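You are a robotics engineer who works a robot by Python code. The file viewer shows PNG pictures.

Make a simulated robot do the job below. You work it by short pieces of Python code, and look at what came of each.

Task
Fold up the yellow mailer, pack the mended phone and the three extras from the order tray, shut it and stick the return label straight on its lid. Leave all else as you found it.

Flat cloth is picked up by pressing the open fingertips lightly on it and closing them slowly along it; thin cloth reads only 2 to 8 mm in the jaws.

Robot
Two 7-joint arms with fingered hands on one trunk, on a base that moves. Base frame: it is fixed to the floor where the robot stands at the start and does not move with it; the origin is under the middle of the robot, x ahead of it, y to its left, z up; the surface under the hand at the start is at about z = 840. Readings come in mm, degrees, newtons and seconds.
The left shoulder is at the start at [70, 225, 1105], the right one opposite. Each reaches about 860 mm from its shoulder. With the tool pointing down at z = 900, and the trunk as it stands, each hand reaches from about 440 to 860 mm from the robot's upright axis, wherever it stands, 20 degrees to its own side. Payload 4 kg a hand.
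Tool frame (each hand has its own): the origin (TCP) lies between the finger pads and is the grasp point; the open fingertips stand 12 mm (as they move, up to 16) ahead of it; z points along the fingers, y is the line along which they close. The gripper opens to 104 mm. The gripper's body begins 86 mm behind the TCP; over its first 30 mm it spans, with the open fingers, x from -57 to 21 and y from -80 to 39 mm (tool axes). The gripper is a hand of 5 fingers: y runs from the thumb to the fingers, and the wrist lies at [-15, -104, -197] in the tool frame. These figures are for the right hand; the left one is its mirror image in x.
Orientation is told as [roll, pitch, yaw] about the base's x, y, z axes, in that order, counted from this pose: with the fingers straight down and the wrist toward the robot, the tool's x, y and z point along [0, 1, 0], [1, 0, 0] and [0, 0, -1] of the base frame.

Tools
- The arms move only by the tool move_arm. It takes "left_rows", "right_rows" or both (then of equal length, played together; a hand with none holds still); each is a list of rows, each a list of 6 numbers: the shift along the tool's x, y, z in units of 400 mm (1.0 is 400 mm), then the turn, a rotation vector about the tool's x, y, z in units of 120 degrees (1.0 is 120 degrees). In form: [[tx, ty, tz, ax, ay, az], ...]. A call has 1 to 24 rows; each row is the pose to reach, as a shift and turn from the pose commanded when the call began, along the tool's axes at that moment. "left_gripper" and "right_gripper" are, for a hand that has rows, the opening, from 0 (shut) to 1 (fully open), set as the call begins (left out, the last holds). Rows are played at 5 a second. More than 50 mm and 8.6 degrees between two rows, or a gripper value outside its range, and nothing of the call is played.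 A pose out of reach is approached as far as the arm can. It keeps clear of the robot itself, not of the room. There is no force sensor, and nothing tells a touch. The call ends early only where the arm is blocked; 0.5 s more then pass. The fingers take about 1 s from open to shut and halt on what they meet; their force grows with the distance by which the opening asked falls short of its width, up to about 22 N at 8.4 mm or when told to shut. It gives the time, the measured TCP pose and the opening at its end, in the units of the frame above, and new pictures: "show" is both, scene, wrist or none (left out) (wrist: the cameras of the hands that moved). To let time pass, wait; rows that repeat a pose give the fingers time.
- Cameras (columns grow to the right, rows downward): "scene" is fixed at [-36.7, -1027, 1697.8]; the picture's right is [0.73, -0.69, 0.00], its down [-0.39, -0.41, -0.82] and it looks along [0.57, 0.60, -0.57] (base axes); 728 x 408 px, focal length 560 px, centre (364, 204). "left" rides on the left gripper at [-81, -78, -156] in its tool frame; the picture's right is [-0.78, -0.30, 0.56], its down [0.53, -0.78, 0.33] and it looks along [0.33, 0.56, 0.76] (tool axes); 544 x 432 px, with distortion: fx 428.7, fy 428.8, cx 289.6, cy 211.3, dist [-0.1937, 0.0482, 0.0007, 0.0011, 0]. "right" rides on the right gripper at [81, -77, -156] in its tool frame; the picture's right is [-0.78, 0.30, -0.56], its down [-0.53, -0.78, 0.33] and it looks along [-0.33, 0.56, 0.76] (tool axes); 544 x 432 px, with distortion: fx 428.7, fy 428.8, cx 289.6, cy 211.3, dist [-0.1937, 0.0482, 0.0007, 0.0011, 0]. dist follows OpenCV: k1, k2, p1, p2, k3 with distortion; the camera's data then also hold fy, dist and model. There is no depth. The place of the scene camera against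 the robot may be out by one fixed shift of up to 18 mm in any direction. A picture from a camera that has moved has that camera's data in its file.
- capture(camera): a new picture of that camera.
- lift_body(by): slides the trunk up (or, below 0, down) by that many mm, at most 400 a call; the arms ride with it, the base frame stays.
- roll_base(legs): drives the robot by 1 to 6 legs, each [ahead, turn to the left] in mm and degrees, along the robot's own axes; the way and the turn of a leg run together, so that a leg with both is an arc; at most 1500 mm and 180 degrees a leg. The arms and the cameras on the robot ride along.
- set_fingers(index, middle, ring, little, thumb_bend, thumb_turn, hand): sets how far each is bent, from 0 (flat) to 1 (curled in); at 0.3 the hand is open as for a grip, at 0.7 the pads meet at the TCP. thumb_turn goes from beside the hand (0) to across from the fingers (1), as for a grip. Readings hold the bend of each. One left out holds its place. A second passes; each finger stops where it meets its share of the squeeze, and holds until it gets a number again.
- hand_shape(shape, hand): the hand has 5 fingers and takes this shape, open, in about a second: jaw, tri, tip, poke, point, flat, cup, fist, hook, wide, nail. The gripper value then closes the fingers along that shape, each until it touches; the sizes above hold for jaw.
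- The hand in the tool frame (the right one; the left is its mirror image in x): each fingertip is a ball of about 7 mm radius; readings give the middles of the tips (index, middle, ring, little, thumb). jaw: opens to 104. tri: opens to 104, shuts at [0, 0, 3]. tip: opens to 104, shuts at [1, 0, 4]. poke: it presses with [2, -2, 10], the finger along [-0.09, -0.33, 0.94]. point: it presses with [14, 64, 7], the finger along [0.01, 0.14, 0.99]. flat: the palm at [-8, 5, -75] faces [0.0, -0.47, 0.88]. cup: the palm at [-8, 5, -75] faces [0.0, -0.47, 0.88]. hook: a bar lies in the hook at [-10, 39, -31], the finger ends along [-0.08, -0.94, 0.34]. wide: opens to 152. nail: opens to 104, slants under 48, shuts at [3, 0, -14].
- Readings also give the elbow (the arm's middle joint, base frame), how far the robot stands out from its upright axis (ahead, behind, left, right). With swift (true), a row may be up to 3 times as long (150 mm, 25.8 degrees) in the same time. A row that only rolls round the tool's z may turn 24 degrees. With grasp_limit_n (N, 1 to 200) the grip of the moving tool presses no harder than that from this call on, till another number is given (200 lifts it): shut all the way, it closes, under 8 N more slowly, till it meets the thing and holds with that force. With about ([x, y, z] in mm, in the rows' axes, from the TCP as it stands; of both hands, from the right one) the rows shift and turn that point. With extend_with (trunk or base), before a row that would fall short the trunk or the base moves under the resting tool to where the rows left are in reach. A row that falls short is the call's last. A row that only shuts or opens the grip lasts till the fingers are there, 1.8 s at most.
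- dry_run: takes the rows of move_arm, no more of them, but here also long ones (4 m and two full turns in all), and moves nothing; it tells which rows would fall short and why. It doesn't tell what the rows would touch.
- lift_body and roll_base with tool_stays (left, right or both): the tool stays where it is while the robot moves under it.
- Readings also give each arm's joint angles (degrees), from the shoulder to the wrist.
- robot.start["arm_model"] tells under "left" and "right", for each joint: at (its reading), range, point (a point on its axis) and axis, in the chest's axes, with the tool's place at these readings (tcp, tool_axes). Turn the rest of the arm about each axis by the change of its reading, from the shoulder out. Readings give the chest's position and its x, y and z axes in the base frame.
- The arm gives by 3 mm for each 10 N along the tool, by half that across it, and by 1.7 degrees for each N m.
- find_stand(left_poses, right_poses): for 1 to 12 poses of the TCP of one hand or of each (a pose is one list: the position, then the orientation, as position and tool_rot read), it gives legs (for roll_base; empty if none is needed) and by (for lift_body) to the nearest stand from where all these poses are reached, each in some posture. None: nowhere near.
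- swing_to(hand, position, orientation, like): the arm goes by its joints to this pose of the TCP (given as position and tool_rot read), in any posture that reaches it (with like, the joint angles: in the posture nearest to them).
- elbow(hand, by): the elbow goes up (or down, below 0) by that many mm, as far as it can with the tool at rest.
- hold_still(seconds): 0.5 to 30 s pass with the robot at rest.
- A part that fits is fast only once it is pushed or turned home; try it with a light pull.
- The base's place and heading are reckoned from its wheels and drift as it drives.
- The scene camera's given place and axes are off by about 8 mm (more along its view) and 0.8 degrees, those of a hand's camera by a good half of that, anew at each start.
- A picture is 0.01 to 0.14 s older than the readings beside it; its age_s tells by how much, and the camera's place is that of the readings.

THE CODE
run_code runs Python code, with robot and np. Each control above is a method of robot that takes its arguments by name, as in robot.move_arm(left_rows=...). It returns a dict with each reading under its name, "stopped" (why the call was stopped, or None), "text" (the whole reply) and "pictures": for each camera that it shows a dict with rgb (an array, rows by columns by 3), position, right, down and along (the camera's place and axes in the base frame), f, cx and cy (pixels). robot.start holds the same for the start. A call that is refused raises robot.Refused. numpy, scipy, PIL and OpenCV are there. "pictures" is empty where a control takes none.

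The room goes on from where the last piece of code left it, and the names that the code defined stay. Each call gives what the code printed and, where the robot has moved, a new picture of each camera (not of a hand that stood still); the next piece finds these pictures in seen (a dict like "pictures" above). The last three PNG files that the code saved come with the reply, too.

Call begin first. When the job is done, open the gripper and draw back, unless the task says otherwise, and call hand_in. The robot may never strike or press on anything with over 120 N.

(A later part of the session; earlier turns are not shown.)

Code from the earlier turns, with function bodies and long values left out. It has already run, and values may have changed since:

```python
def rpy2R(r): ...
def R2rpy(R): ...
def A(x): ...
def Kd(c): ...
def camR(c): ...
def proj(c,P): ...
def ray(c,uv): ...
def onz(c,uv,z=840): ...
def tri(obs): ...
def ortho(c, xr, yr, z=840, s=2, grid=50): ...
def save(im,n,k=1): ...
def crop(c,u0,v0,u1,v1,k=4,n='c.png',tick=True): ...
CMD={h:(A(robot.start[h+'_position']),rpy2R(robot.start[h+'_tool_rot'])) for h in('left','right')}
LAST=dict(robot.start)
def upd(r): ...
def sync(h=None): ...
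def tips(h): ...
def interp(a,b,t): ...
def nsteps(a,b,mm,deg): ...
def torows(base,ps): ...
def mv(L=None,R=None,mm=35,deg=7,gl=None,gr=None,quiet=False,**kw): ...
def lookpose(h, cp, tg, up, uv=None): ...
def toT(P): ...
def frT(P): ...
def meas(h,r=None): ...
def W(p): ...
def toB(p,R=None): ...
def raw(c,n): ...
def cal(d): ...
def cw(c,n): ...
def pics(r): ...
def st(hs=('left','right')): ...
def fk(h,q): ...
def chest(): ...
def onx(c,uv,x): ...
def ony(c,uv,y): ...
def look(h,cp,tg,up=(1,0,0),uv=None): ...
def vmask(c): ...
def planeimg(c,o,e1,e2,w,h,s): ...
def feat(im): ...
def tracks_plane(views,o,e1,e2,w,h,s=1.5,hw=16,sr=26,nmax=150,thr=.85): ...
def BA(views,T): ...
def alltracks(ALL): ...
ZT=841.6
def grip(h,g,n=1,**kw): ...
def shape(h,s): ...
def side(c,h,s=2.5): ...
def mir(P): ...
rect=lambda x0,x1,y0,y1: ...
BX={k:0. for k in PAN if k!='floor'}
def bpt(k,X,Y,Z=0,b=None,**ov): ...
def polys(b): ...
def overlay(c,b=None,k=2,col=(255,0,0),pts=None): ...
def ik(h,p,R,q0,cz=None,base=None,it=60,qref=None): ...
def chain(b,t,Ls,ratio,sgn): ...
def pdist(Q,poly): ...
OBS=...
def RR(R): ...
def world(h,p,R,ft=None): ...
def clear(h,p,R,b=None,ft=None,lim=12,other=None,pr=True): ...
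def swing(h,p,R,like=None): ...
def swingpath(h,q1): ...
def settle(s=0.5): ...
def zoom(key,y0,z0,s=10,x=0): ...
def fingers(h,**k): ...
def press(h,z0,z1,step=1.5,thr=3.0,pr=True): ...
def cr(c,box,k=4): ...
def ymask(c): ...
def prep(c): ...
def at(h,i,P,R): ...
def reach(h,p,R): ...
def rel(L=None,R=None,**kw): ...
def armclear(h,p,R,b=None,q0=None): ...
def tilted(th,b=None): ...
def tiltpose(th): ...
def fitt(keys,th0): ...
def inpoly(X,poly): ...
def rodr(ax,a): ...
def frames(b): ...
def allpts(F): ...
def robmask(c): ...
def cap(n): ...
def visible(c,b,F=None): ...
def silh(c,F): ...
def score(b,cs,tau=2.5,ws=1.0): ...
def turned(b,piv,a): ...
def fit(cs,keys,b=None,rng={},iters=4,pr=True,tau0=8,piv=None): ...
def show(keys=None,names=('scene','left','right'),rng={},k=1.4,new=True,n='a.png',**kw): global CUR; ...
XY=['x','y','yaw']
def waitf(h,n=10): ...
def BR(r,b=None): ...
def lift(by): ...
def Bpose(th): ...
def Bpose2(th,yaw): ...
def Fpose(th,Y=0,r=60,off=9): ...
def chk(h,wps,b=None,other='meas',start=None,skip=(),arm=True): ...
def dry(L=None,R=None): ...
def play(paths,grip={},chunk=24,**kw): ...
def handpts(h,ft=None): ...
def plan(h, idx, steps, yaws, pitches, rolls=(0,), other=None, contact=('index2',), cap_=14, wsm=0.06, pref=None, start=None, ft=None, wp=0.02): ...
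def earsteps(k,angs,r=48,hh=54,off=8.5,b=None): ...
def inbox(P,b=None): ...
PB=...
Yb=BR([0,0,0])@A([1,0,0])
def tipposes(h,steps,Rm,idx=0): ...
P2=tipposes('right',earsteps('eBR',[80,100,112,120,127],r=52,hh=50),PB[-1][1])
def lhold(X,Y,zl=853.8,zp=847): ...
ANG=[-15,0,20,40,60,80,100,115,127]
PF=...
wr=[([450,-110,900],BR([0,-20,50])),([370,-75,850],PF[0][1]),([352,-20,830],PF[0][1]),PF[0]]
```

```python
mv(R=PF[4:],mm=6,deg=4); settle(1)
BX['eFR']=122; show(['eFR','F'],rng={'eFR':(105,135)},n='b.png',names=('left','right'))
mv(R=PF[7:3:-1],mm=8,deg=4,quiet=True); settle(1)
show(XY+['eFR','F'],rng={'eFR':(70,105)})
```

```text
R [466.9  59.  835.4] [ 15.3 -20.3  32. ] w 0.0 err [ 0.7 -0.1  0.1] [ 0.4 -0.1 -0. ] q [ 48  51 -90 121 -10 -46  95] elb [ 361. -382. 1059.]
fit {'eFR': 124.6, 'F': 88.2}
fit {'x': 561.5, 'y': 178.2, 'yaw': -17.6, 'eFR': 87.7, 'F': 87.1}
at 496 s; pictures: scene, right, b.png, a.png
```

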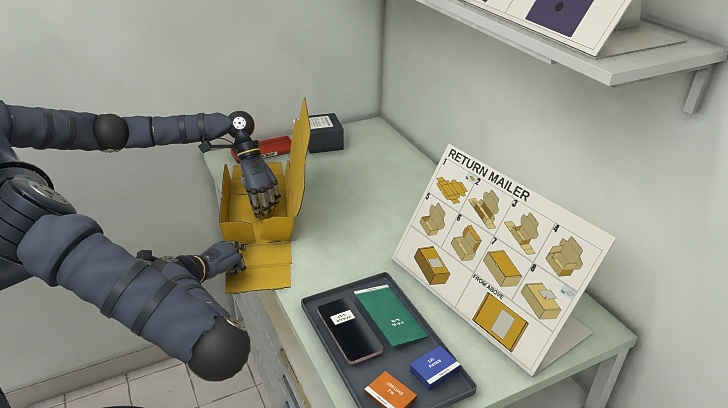

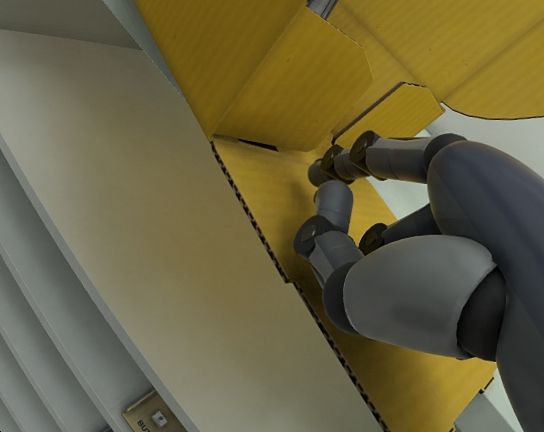

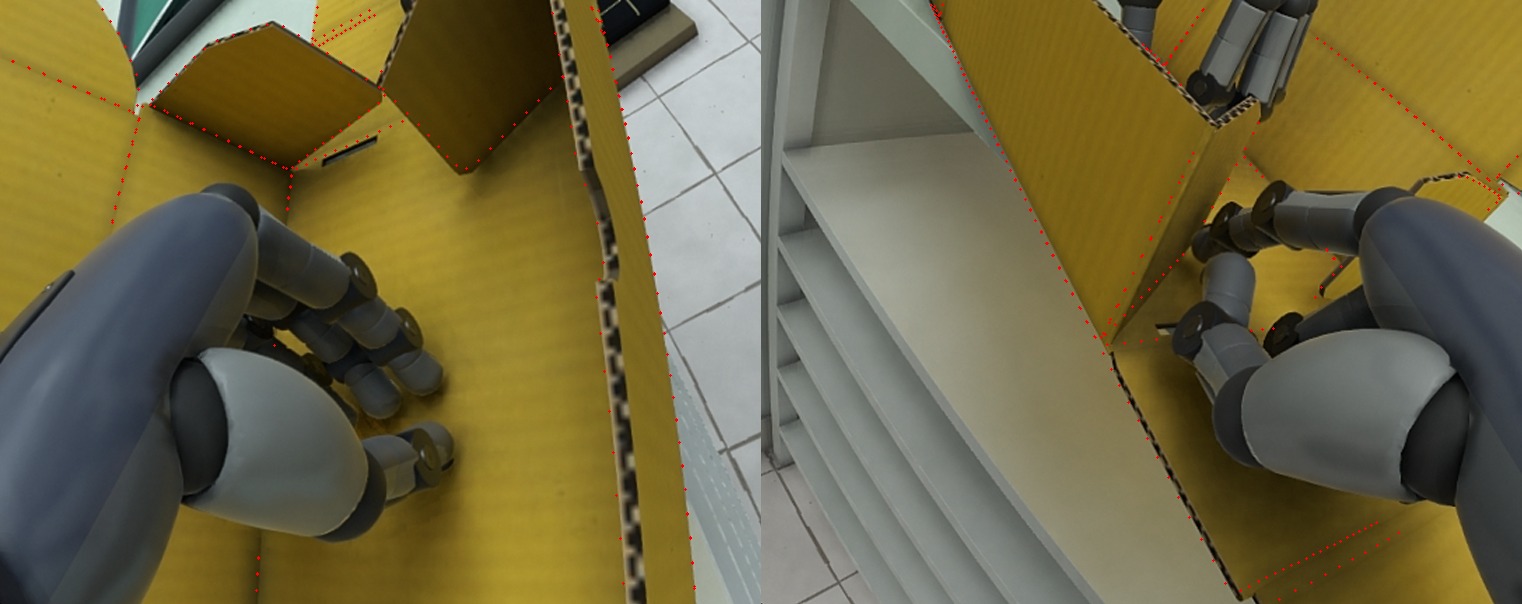

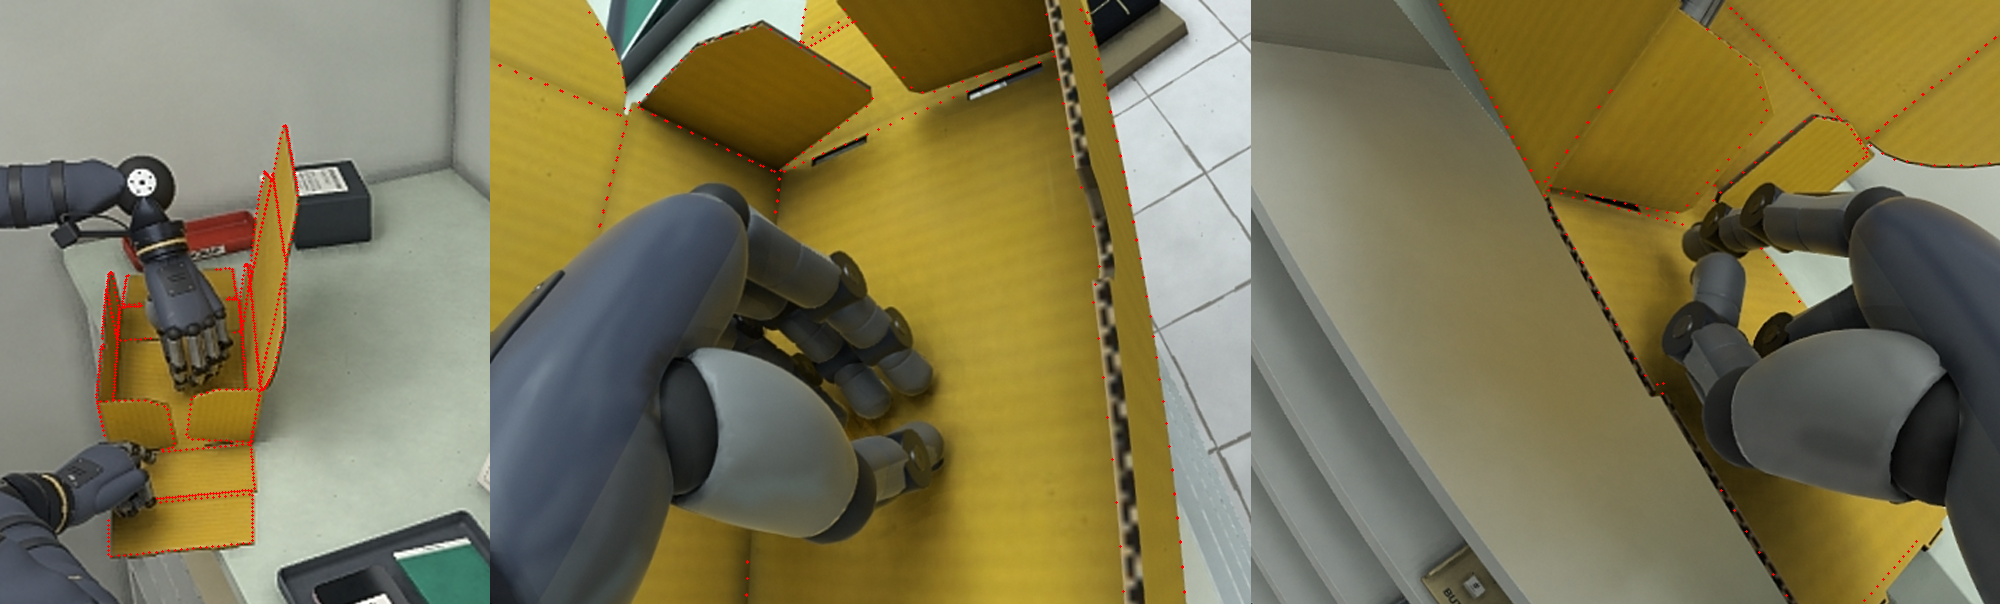

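```python
stp=[(bpt('B',77+55,-103,-8.5,B=a),dict(BX,B=max(a,BX['B'])),('B',)) for a in(68,79,85,91)]
PBk=plan('right',0,stp,range(40,131,5),range(-45,21,5),(-15,0,15,30),other=CMD['left'],pref=(0,-20,80),cap_=10)
Yb=BR([0,0,0])@A([1,0,0]); Xb=BR([0,0,0])@A([0,1,0])
wr=[(CMD['right'][0]-Yb*30+[0,0,35],None),(PBk[0][0]-Yb*90-Xb*20+[0,0,10],PBk[0][1]),(PBk[0][0]-Yb*45,PBk[0][1]),PBk[0]]
chk('right',wr); dry(R=wr)
```

```text
0 (30, -20, 85) [619  -9 864]  |q [  83   40 -127   58   12   54   93] e 0 [ 438 -308 1164]
1 (30, -20, 85) [610  -6 869] B/index2:0 lid/index1:6 wR/index1:7 eBR/index2:7 |q [  84   41 -127   62   12   51   93] e 0 [ 436 -315 1170]
2 (30, -20, 80) [600  -3 870] B/index2:0 eBR/index2:7 lid/index1:8 wR/index1:8 |q [  86   45 -127   71   13   42   93] e 0 [ 428 -336 1177]
3 (30, -20, 80) [594  -2 871] B/index2:0 eBR/index2:7 lid/index1:9 wR/index1:10 |q [  86   46 -127   73   13   41   93] e 0 [ 426 -339 1179]
chk r B/index2:10@[619  -9 864] | eBR/index2:10@[615 -24 864] | sR/thumb1:14@[441  -4 842] | iR/thumb1:14@[441  -4 842] ikerr 0 elbv -298 q [  86   38 -134   58   20   54   89]
dry: every row is in reach
at 496 s; pictures: scene
```

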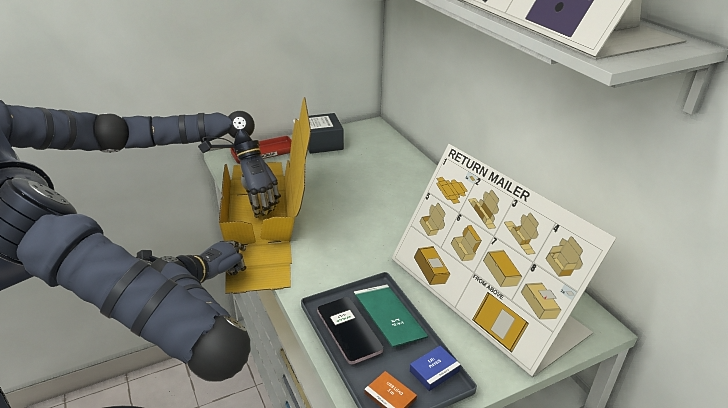

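```python
stp=[(bpt('wR',77+165,-140,-8.5,B=a),dict(BX,B=max(a,BX['B'])),('wR',)) for a in(73,79,85,92)]
PBk=plan('right',0,stp,range(40,101,5),range(-45,21,5),(-15,0,15,30),other=CMD['left'],pref=(0,-20,60),cap_=10)
wr=[(CMD['right'][0]-Yb*30+[0,0,35],None),(PBk[0][0]-Yb*90-Xb*30+[0,0,-20],PBk[0][1]),(PBk[0][0]-Yb*65,PBk[0][1]),PBk[0]]
chk('right',wr); dry(R=wr)
```

```text
0 (30, -30, 75) [630 -46 961]  |q [  85   58 -113   76    6   44   97] e 0 [ 392 -396 1185]
1 (30, -30, 85) [624 -44 966] wR/index2:0 |q [  86   53 -113   68    3   57   98] e 0 [ 408 -373 1185]
2 (30, -30, 85) [608 -39 970] wR/index2:0 |q [  87   55 -114   74    3   54   98] e 0 [ 401 -384 1189]
3 (30, -25, 85) [587 -35 976] wR/index2:0 |q [  93   57 -118   81   -2   49  105] e 0 [ 396 -392 1208]
chk r sR/thumb1:14@[441  -4 842] | iR/thumb1:14@[441  -4 842] ikerr 0 elbv -405 q [ 69  59 -87  76 -15  45 110]
dry: every row is in reach
at 496 s; pictures: scene
```

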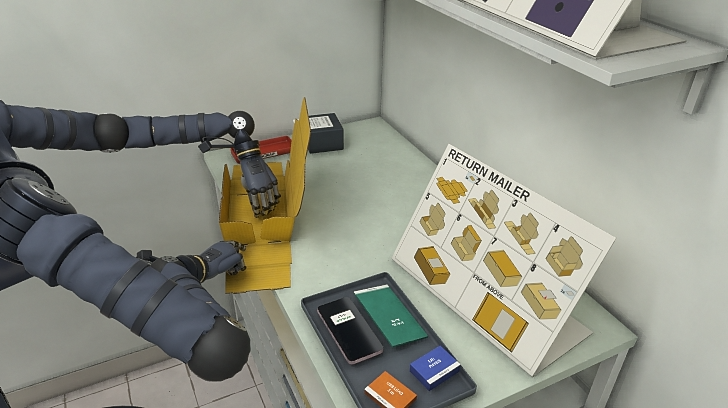

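```python
Rm=BR([0,-25,72])@rodr((0,1,0),np.radians(22))
stp=[(bpt('wR',77+165,-148,-9,B=a),dict(BX,B=max(a,BX['B'])),('wR',)) for a in(73,79,85,90,94)]
PBk=tipposes('right',stp,Rm)
for s,a in zip(stp,PBk): clear('right',*a,b=s[1],lim=15)
wr=[(CMD['right'][0]-Yb*30+[0,0,35],None),(PBk[0][0]-Yb*80-Xb*30+[0,0,-20],Rm),(PBk[0][0]-Yb*55,Rm),PBk[0]]
chk('right',wr)
if dry(R=wr):
    mv(R=wr[:-1],mm=20,deg=5); mv(R=PBk,mm=6); settle(1)
    BX['B']=91; show(['B','lid','wR'],rng={'B':(80,96)},n='b.png')
    mv(R=PBk[2],mm=6,quiet=True); rel(R=-Yb*60,mm=12); settle(); show(['B','lid','wR','eBR'],rng={'B':(80,96)})
```

```text
r [624.1 -56.5 966.7] wR/thumb2:13
   r [608.5 -51.5 972.1] wR/index2:1
   r [592.4 -46.4 975.7] wR/index2:1
   r [578.7 -42.1 977.3] wR/index2:1
   r [567.8 -38.6 977.8] wR/index2:1
chk r wR/thumb2:13@[624 -57 967] | sR/thumb1:14@[441  -4 842] | iR/thumb1:14@[441  -4 842] ikerr 0 elbv -400 q [ 108   57 -140   89   21   30   87]
dry: every row is in reach
R [ 609.  -109.1  965.4] [ 22.3 -25.   54.6] w 0.0 err [ 1.6 -0.2 -1.3] [0.2 0.2 0.4] q [ 101   69 -128   90    0   34   99] elb [ 349. -442. 1222.]
R [568.9 -39.9 975.3] [ 22.  -25.3  54.5] w 0.0 err [ 1.2 -1.3 -2.5] [ 0.2 -0.2  0.1] q [ 101   67 -125  103   -4   19  105] elb [ 358. -436. 1226.]
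fit {'B': 91.4, 'lid': 1.8, 'wR': 1.5}
R [ 576.  -103.6  974.5] [ 21.9 -25.2  54.7] w 96.0 err [ 1.8 -0.  -1.2] [ 0.1 -0.2  0.3] q [ 102   74 -126   99   -7   30  104] elb [ 326. -462. 1220.]
fit {'B': 91.0, 'lid': 1.1, 'wR': 1.0, 'eBR': 86.1}
at 510 s; pictures: scene, right, b.png, a.png
```

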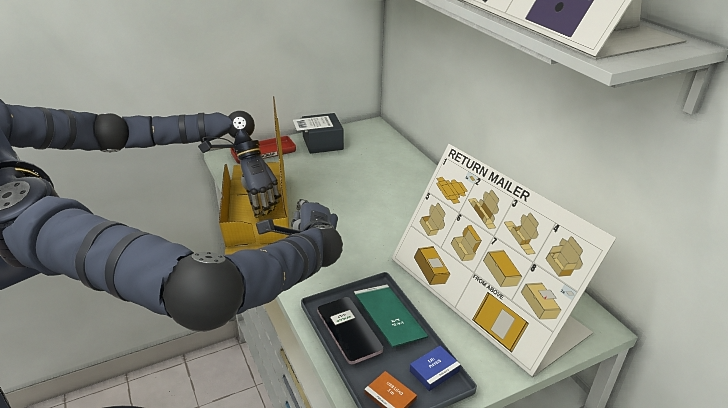

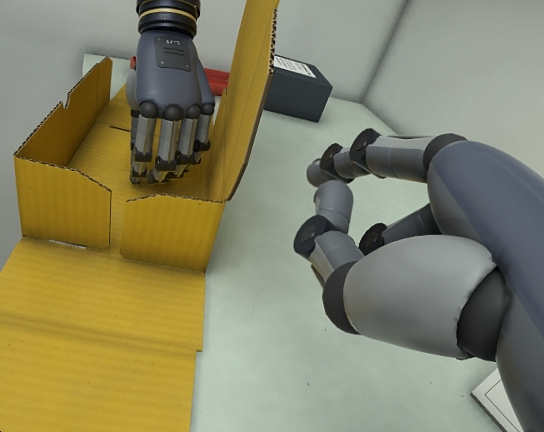

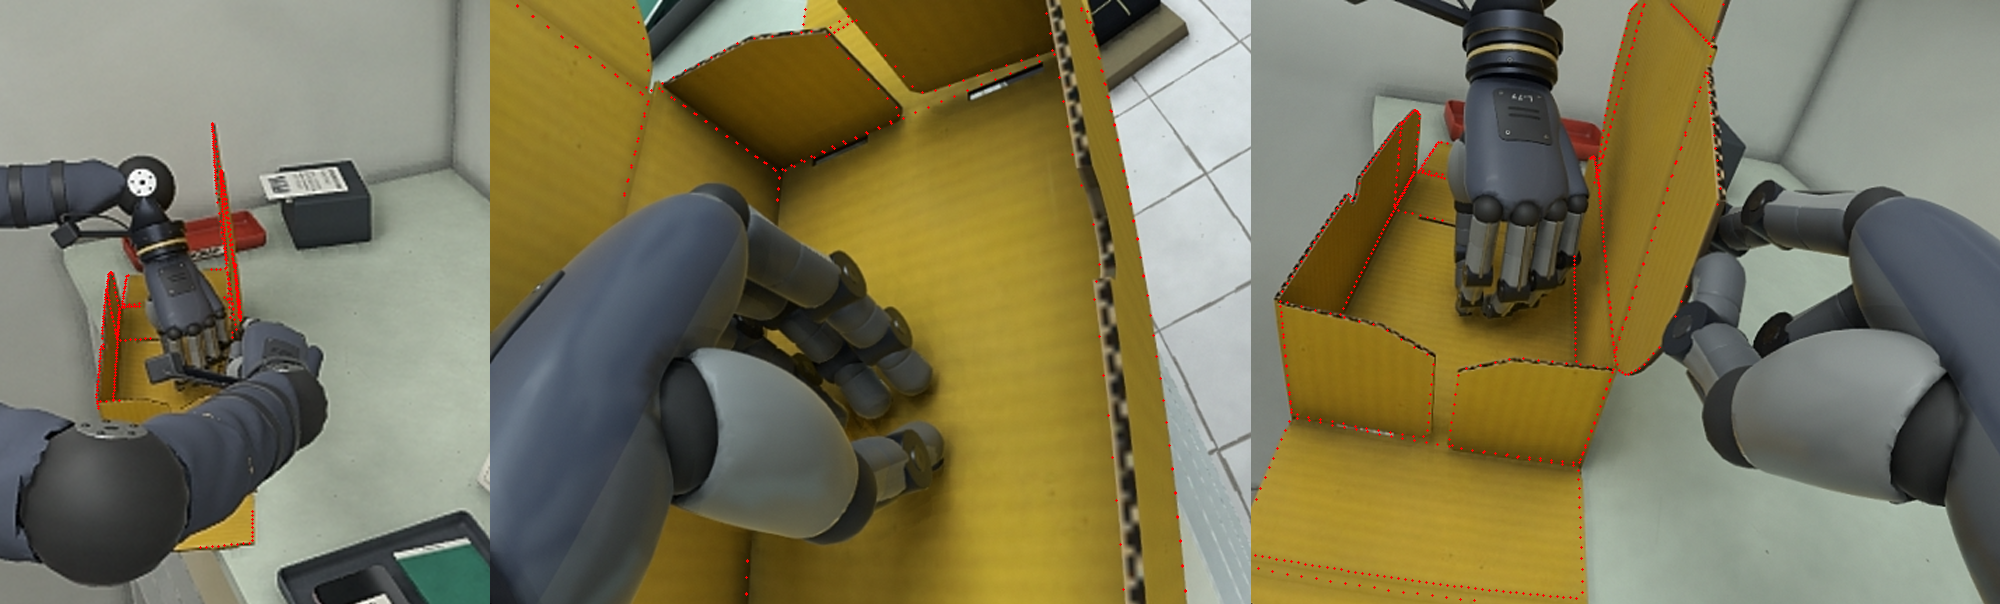

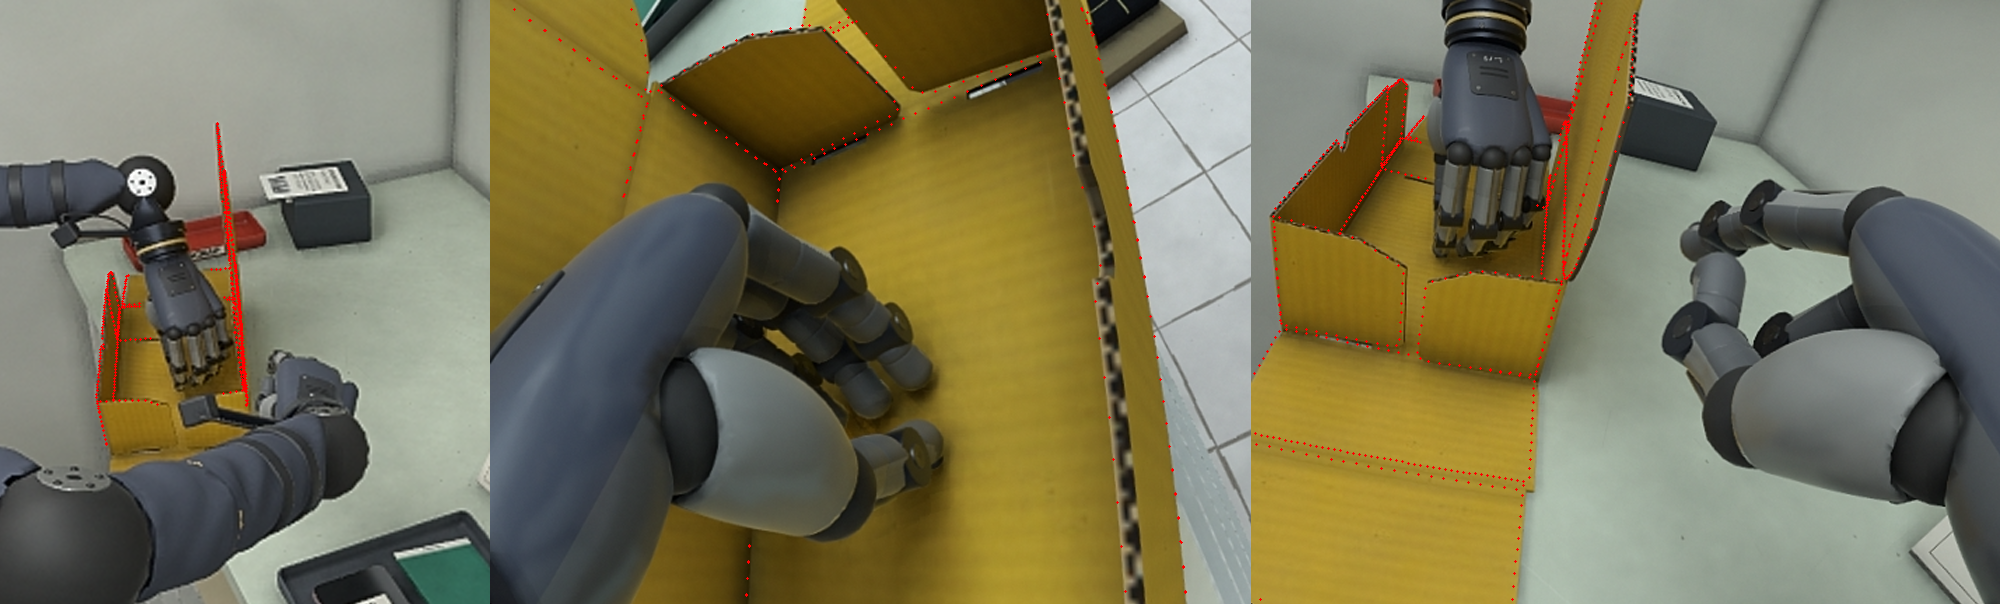

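```python
BX.update(B=90.3,lid=0.5,eBR=88)
w=[at('right',0,bpt('wR',242,-215,22),Rm),at('right',0,bpt('wR',242,-150,22),Rm),at('right',0,bpt('wR',242,-150,8.5,B=86),Rm)]
chk('right',w); 
mv(R=w[:2],mm=15,quiet=True); mv(R=w[2],mm=5,quiet=True); settle(); mv(R=[w[1],w[0]],mm=12,quiet=True)
lhold(0,58)
show(XY+['B','lid','F','eBR','eFR'],rng={'B':(80,94)})
def flapstate(side,o,si,b=None,fs=0.5): return dict(b or BX,**{'o'+side:o,'s'+side:si*fs,'i'+side:si*(1-fs)})
def flapsteps(side,states,X=-40,r=55,off=8.5):
    s=1 if side=='L' else -1; out=[]
    for o,si in states:
        b=flapstate(side,o,si); out.append((bpt('i'+side,X,s*(201+r),-off,b=b),flapstate(side,max(o,0),si),('i'+side,)))
    return out
STS=[(-6,0),(0,0),(12,6),(28,9),(44,10),(60,10),(75,10),(89,10),(89,30),(89,50),(89,70),(89,90),(89,110),(89,125)]
PS=plan('right',0,flapsteps('R',STS),range(0,91,10),range(-80,11,10),(-30,-15,0,15,30),other=CMD['left'],pref=(0,-45,50),cap_=12)
```

```text
chk r wR/index1:-9@[558 -36 977] ikerr 1 elbv -439 q [ 100   67 -124  103   -7   19  108]
L [580.  234.4 855.1] [  0.1   0.3 -86.4] w 8.7 err [0.9 0.9 8.1] [ 0.3 -0.1  0.2] q [ 65   9 -58  39  91 -82 -83] elb [ 281.  358. 1080.]
fit {'x': 562.4, 'y': 177.0, 'yaw': -17.8, 'B': 82.9, 'lid': 1.8, 'F': 85.3, 'eBR': 90.3, 'eFR': 89.5}
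0 (15, -80, 50) [448 -68 759] iR/index1:8 |q [  23   42 -100   69   68   93  -14] e 0 [ 284 -365  967]
1 (15, -80, 50) [447 -70 773] iR/index1:-7 |q [  23   45 -100   74   68   92  -16] e 0 [ 287 -376  977]
2 (15, -80, 50) [448 -68 809] iR/index1:-3 |q [  25   50 -100   84   68   89  -20] e 0 [ 292 -397 1000]
3 (15, -70, 50) [443 -60 850] iR/index1:-1 |q [  29   60 -100  104   74   75  -26] e 0 [ 292 -436 1047]
4 (15, -70, 50) [451 -38 883] iR/index2:-0 |q [ 31  61 -98 110  78  71 -31] e 0 [ 298 -437 1055]
5 (15, -70, 50) [460  -8 906] iR/index2:-0 |q [ 34  60 -96 114  82  66 -36] e 0 [ 307 -429 1052]
6 (0, -60, 50) [460  17 926] iR/index2:-0 |q [ 31  54 -90 127 109  69 -71] e 0 [ 310 -409 1028]
7 (0, -50, 50) [463  45 936] iR/index2:-0 |q [ 36  51 -86 133 130  68 -86] e 0 [ 328 -389 1025]
8 (0, -40, 50) [462  60 940] iR/index2:-0 |q [ 41  48 -83 136 150  71 -96] e 0 [ 349 -369 1029]
9 (0, -30, 50) [462  73 939] iR/index2:0 |q [  17   33  -52  135  164   71 -128] e 8 [ 273 -325  937]
10 (0, -20, 50) [463  84 934] iR/index2:0 |q [   1   -4  -28  132  164   78 -172] e 20 [ 142 -160  878]
11 (0, -10, 50) [463  89 925] iR/index2:0 |q [   7   -7  -28  128  164   91 -172] e 25 [ 172 -131  885]
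12 (0, 10, 50) [463  90 926] iR/index2:0 |q [  20  -14  -26  116  164  112 -172] e 41 [225 -76 913]
13 (0, 10, 50) [462  86 912] iR/index2:0 sR/thumb1:8 F/thumb1:8 |q [  17  -13  -26  116  164  110 -172] e 41 [216 -84 907]
at 521 s; pictures: scene, right, left, a.png
```

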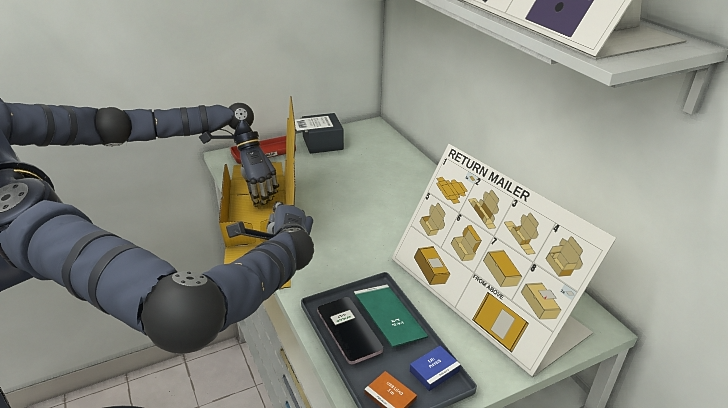

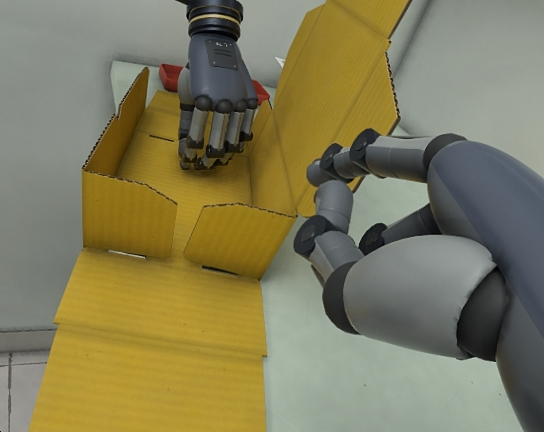

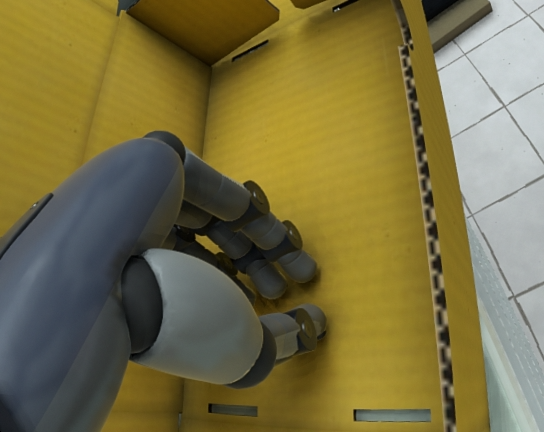

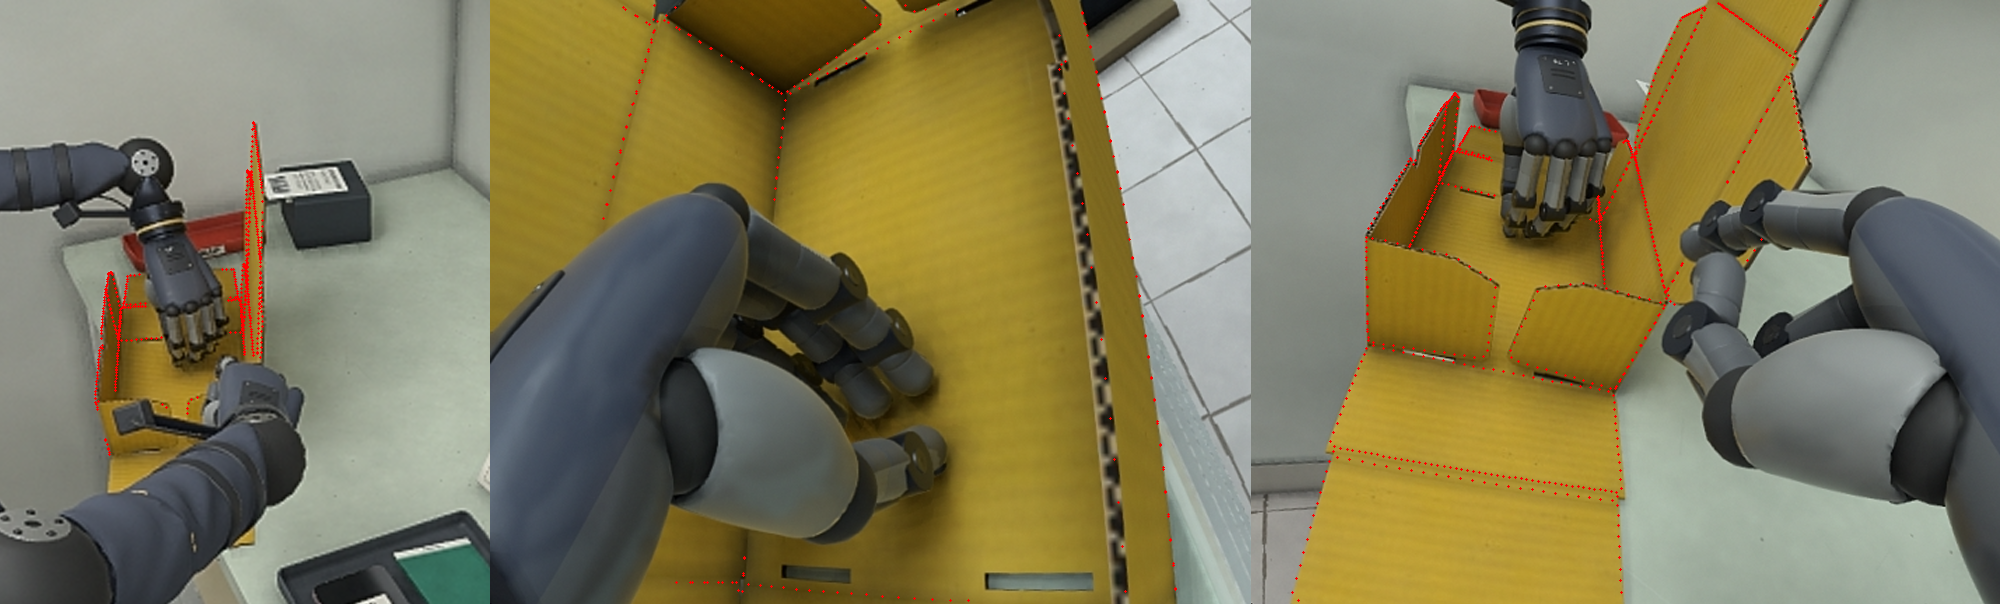

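```python
OBS['table']=([505,-557,0],[1140,577,ZT])
PS=plan('right',0,flapsteps('R',STS,X=-45),range(30,71,10),range(-90,11,5),(-15,0,15),other=CMD['left'],pref=(0,-45,50),cap_=12)
wr=[([500,-130,945],BR([0,-20,50])),([400,-160,900],BR([0,-35,45])),([370,-140,800],BR([0,-65,45])),(PS[0][0]+[-60,-25,-8],PS[0][1]),PS[0]]
chk('right',wr); dry(R=wr+PS[1:])
```

```text
0 (15, -80, 50) [443 -67 759] iR/index1:8 |q [  22   42 -100   70   68   94  -15] e 0 [ 283 -365  967]
1 (15, -90, 50) [452 -63 773] iR/index1:-5 |q [ 23  37 -98  60  64 102 -13] e 0 [ 284 -339  951]
2 (15, -85, 50) [448 -64 808] iR/index1:-2 |q [ 25  46 -99  78  66  94 -19] e 0 [ 292 -382  986]
3 (15, -75, 50) [443 -56 849] iR/index1:-0 |q [  28   57 -100   99   71   80  -26] e 0 [ 294 -424 1032]
4 (15, -65, 50) [442 -39 884] iR/index2:-0 |q [ 32  64 -99 115  82  67 -34] e 0 [ 294 -447 1067]
5 (15, -65, 50) [451  -9 908] iR/index2:-0 |q [ 34  62 -96 119  87  63 -39] e 0 [ 304 -438 1063]
6 (15, -55, 50) [453  18 927] iR/index2:-0 |q [ 38  62 -93 128 108  54 -53] e 0 [ 313 -436 1071]
7 (0, -50, 50) [458  46 936] iR/index2:-0 |q [ 39  50 -90 133 130  70 -85] e 0 [ 337 -385 1030]
8 (0, -45, 50) [461  63 936] iR/index2:-0 |q [ 41  47 -89 134 140  72 -91] e 0 [ 350 -367 1027]
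9 (0, -35, 50) [460  77 935] iR/index2:0 |q [ 46  44 -86 135 159  75 -98] e 0 [ 369 -345 1033]
10 (0, -25, 50) [460  86 929] iR/index2:0 |q [  -3    0  -29  133  164   69 -169] e 14 [ 129 -185  876]
11 (0, -10, 50) [458  91 925] iR/index2:0 |q [   7   -7  -29  128  164   91 -172] e 23 [ 169 -131  884]
12 (0, 5, 50) [457  91 921] iR/index2:0 |q [  16  -12  -27  120  164  107 -172] e 35 [208 -91 902]
13 (0, 10, 50) [457  88 912] iR/index2:0 F/thumb1:4 sR/thumb1:8 |q [  17  -13  -26  117  164  110 -172] e 39 [214 -84 906]
chk r iR/index1:8@[443 -67 759] ikerr 31 elbv -357 q [   6   41  -70   70 -131  -82  172]
dry: right hand would fall short: row 1, 2, 3 (row 1: joint 3, 7 at its end (1 is at the shoulder); short by 33.0 mm and 23.0 degrees; another posture of the arm reaches the last pose; with extend_with the robot looks for a place from which the rows are in reach)
at 521 s; pictures: scene
```

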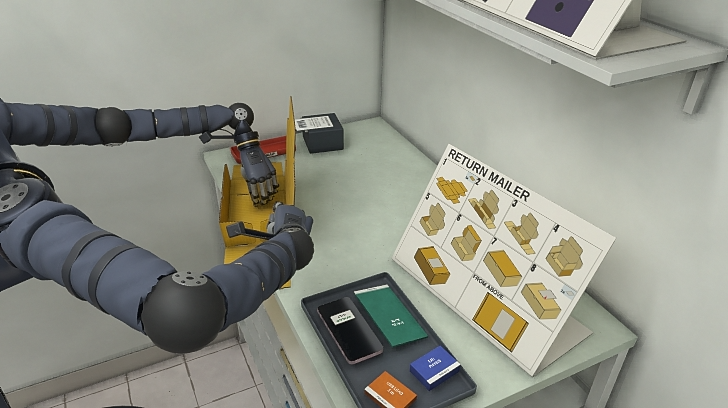

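```python
def jposes(h,q1,n=None,q0=None):
    cp,cR=chest(); q0=A(LAST[h+'_joint angles'] if q0 is None else q0); n=n or int(np.abs(q1-q0).max()/6)+1; out=[]
    for t in np.arange(1,n+1)/n:
        x,Rm,_,_=fk(h,q0+(A(q1)-q0)*t); out.append((cp+cR@x,cR@Rm))
    return out
st(['right'])
q1,e,el=ik('right',[450,-120,910],BR([0,-25,45]),[40,55,-80,125,-20,-60,95]); print(q1,e,el)
JP=jposes('right',q1); 
for p,Rm_ in JP[::2]: print(p,R2rpy(Rm_))
chk('right',JP); dry(R=JP)
```

```text
R [526.6 -92.2 976.4] [ 22.1 -25.1  54.6] w 96.0 err [ 1.7  1.  -0.4] [0.1 0.  0.3] q [ 104   80 -128  111  -16   24  111] elb [ 298. -479. 1213.]
[ 35.2  84.3 -81.4 144.  -22.4 -52.   95.6] 3.0955286438732887 [ 257.9 -497.8 1165.3]
[524.2 -86.3 963.9] [ 20.7 -25.5  52.7]
[516.  -77.3 943.6] [ 17.9 -26.1  48.8]
[506.1 -74.5 927.9] [ 14.9 -26.4  44.7]
[494.8 -77.7 916.6] [ 11.6 -26.5  40.4]
[482.1 -86.7 909.7] [  8.1 -26.3  36. ]
[ 467.9 -101.1  906.9] [  4.3 -25.8  31.6]
[ 451.8 -120.2  908.2] [  0.1 -25.1  27.3]
chk r  ikerr 0 elbv -482 q [  58   84 -105  144  -23  -53   98]
dry: every row is in reach
at 521 s; pictures: scene
```

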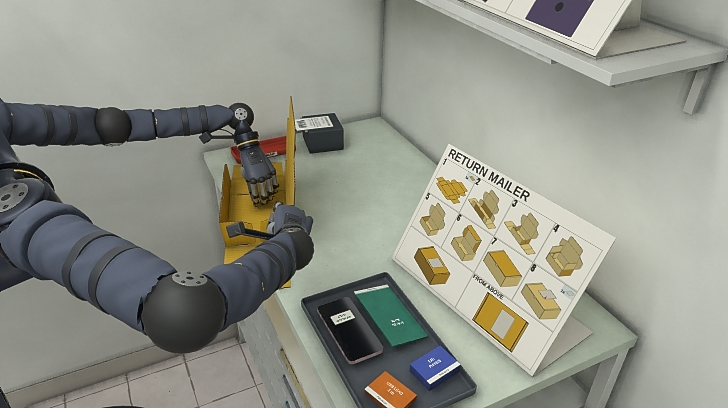

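```python
q1,e,el=ik('right',[465,-50,880],BR([0,-25,45]),[35,50,-75,125,-20,-60,90]); print(q1,e,el)
JP=jposes('right',q1); chk('right',JP)
if dry(R=JP): mv(R=JP,mm=20)
r=upd(robot.elbow(hand='right',by=-80)); st(['right'])
PS=plan('right',0,flapsteps('R',STS,X=-48),range(30,71,10),range(-55,11,5),(-15,0,15),other=CMD['left'],pref=(0,-45,45),cap_=12,contact=('index2','index1'))
```

```text
[ 32.9  65.4 -77.2 137.6 -17.9 -61.9  85.6] 0.47208132117489704 [ 300.9 -448.6 1078.9]
chk r  ikerr 0 elbv -437 q [  57   65 -104  138  -20  -65   97]
dry: every row is in reach
R [466.8 -48.7 879.4] [  0.3 -25.3  27.4] w 96.0 err [ 2.1  1.4 -0.6] [ 0.4 -0.2  0.3] q [  54   66 -101  137  -20  -64   96] elb [ 335. -439. 1113.]
R [467.4 -48.9 879.8] [  0.2 -25.3  27.5] w 96.0 err [ 2.6  1.3 -0.2] [ 0.4 -0.2  0.3] q [ 11  61 -52 137 -15 -58  73] elb [ 258. -448. 1037.]
0 (0, -15, 70) [ 414 -106  804] iR/index1:-8 |q [  9  77 -59 128  -9 -22  66] e 0 [ 247 -493 1119]
1 (0, -25, 70) [ 415 -105  809] iR/index1:-6 |q [-15  74 -38 126 -46 -15  95] e 0 [ 213 -499 1104]
2 (0, -30, 70) [ 418 -101  839] iR/index1:-7 |q [-26  74 -25 128 -59 -14 107] e 0 [ 197 -505 1109]
3 (0, -55, 70) [433 -73 859] iR/index1:-5 |q [ -21   63  -34  117 -126  -33  163] e 0 [ 178 -485 1053]
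4 (0, -55, 60) [434 -48 891] iR/index1:-1 |q [ -30   48  -20  127 -107  -20  134] e 0 [ 109 -454 1001]
5 (0, -50, 50) [434 -18 918] iR/index2:-0 |q [-25  39 -26 136 -57 -30  76] e 0 [ 102 -415  961]
6 (0, -50, 50) [445  15 932] iR/index2:-0 |q [-15  37 -34 136 -49 -36  67] e 0 [ 135 -392  940]
7 (0, -45, 50) [452  45 940] iR/index2:-0 |q [ -4  34 -41 137 -36 -47  56] e 0 [ 180 -365  926]
8 (0, -40, 50) [455  62 940] iR/index2:-0 |q [  3  32 -44 136 -27 -56  50] e 0 [ 207 -342  919]
9 (0, -30, 50) [455  76 939] iR/index2:0 |q [ 12  28 -45 136 -14 -70  43] e 0 [ 244 -308  916]
10 (0, -20, 50) [455  86 934] iR/index2:0 |q [ 19  23 -45 133  -3 -82  39] e 0 [ 273 -273  918]
11 (0, -10, 50) [455  92 925] iR/index2:0 |q [ 24  19 -43 129   5 -92  36] e 0 [ 294 -243  923]
12 (0, 5, 50) [455  92 921] iR/index2:0 |q [  31   13  -40  120   17 -106   34] e 1 [ 322 -204  936]
13 (0, 10, 50) [454  88 912] iR/index2:0 F/thumb1:3 sR/thumb1:8 |q [  32   12  -39  117   19 -108   33] e 0 [ 325 -197  939]
at 526 s; pictures: scene, right
```

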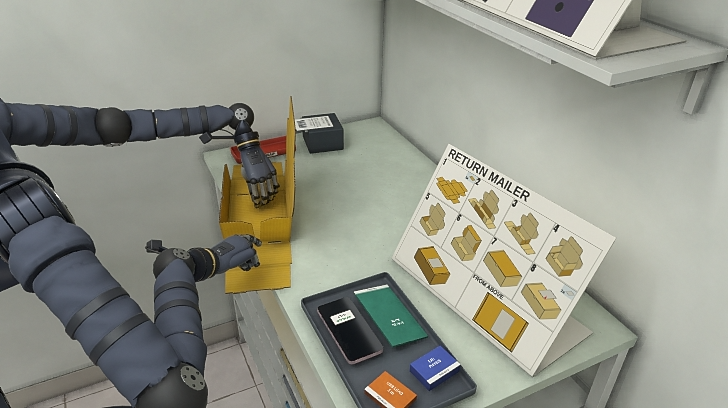

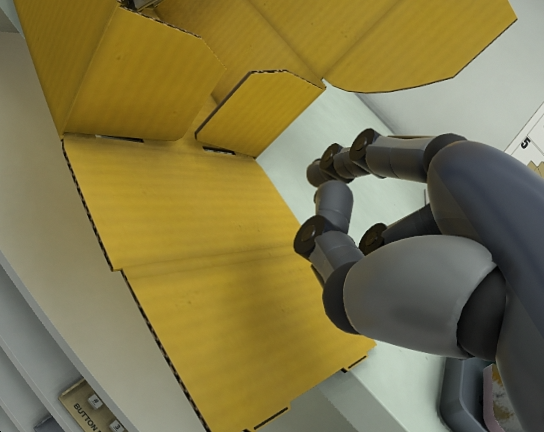

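```python
Rs0=BR([0,-58,48]); FSs=flapsteps('R',STS,X=-48)
PS[0]=at('right',0,FSs[1][0]+[0,0,-18],Rs0)
for j in(1,2,3,4): PS[j]=at('right',0,FSs[j][0],Rs0)
PS[5]=at('right',0,FSs[5][0],BR([0,-54,50]))
PS[12]=at('right',0,FSs[12][0],BR([0,0,62])); PS[13]=at('right',0,FSs[13][0],BR([0,10,65])); PS[11]=at('right',0,FSs[11][0],BR([0,-10,57]))
wr=[([400,-85,865],BR([0,-35,45])),([350,-105,830],BR([0,-45,45])),(PS[0][0]+[-55,-30,0],Rs0),PS[0]]
chk('right',wr)
for s,a in zip(FSs,PS): clear('right',*a,b=s[1],other=CMD['left'])
if dry(R=wr+PS[1:]): mv(R=wr,mm=20)
show()
```

```text
chk r iR/index0:-2@[417 -81 764] ikerr 0 elbv -435 q [ -10   50  -60  101 -106  -61  138]
   r [417.3 -80.9 764.2] iR/index0:-2
   r [417.3 -80.9 782.2] iR/index1:-8
   r [417.9 -79.  817.6] iR/index1:-9
   r [422.2 -65.5 857.4] iR/index1:-5
   r [429.5 -42.8 889.6] iR/index1:-2
   r [437.  -15.7 915.8] iR/index2:-0
   r [444.6  14.9 932.1] iR/index2:-0
   r [451.6  45.2 940.1] iR/index2:-0
   r [454.7  62.3 940.5] iR/index2:-0
   r [454.9  75.9 939.2] iR/index2:0
   r [455.1  86.1 933.6] iR/index2:0
   r [460.7  86.6 925.1] iR/index2:0
   r [464.7  83.4 915.7] iR/index2:0 sR/thumb1:7 F/thumb1:11
   r [467.   78.6 912. ] iR/index2:0 sR/thumb1:2 oR/thumb1:8 F/thumb1:9 eFR/thumb1:10
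dry: every row is in reach
R [420.7 -80.5 764.3] [  0.1 -58.3  30.5] w 96.0 err [3.4 0.4 0.1] [ 0.2 -0.2  0.4] q [ -10   50  -60  101 -107  -60  139] elb [ 175. -435.  982.]
at 531 s; pictures: scene, right, a.png
```

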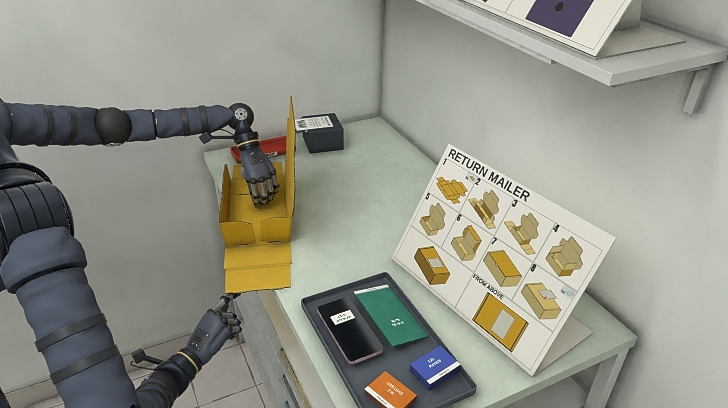

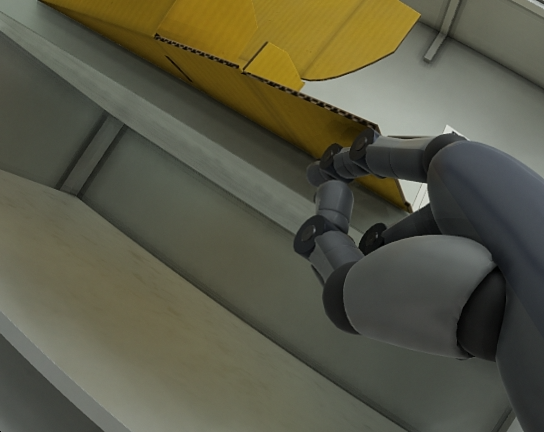

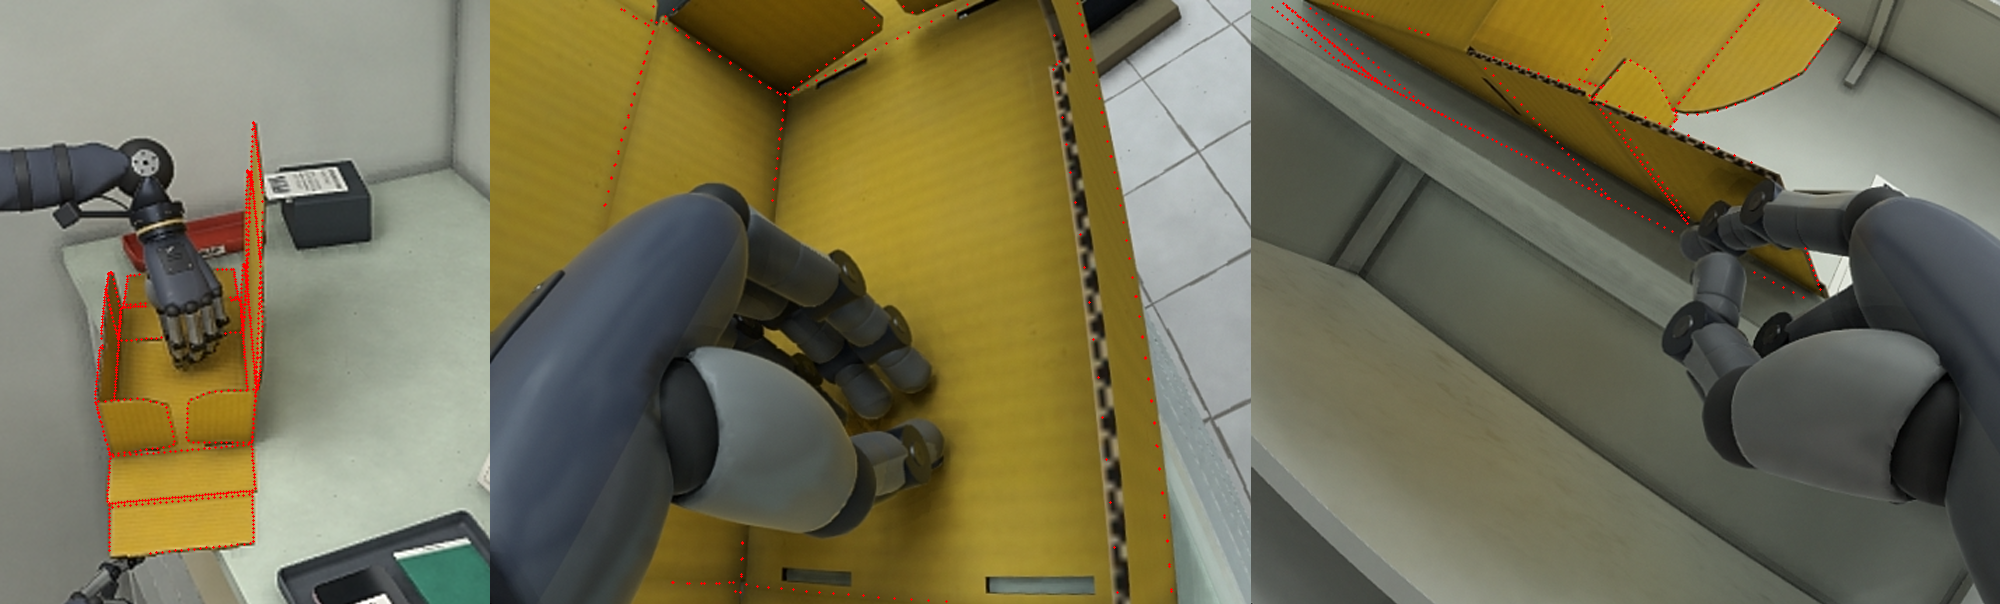

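```python
mv(R=PS[1:6],mm=8,deg=4); settle()
BX.update(oR=60,sR=5,iR=5); show(XY+['oR','sR','iR'],rng={'oR':(45,75),'iR':(-5,25)})
```

```text
R [438.4 -15.7 915.9] [  0.2 -54.3  32. ] w 96.1 err [1.3 0.  0.1] [ 0.3 -0.2 -0. ] q [ -6  54 -51 132 -73 -48 101] elb [ 200. -444. 1000.]
fit {'x': 561.1, 'y': 174.2, 'yaw': -17.7, 'oR': 62.0, 'sR': -12.6, 'iR': 23.5}
at 538 s; pictures: scene, right, a.png
```

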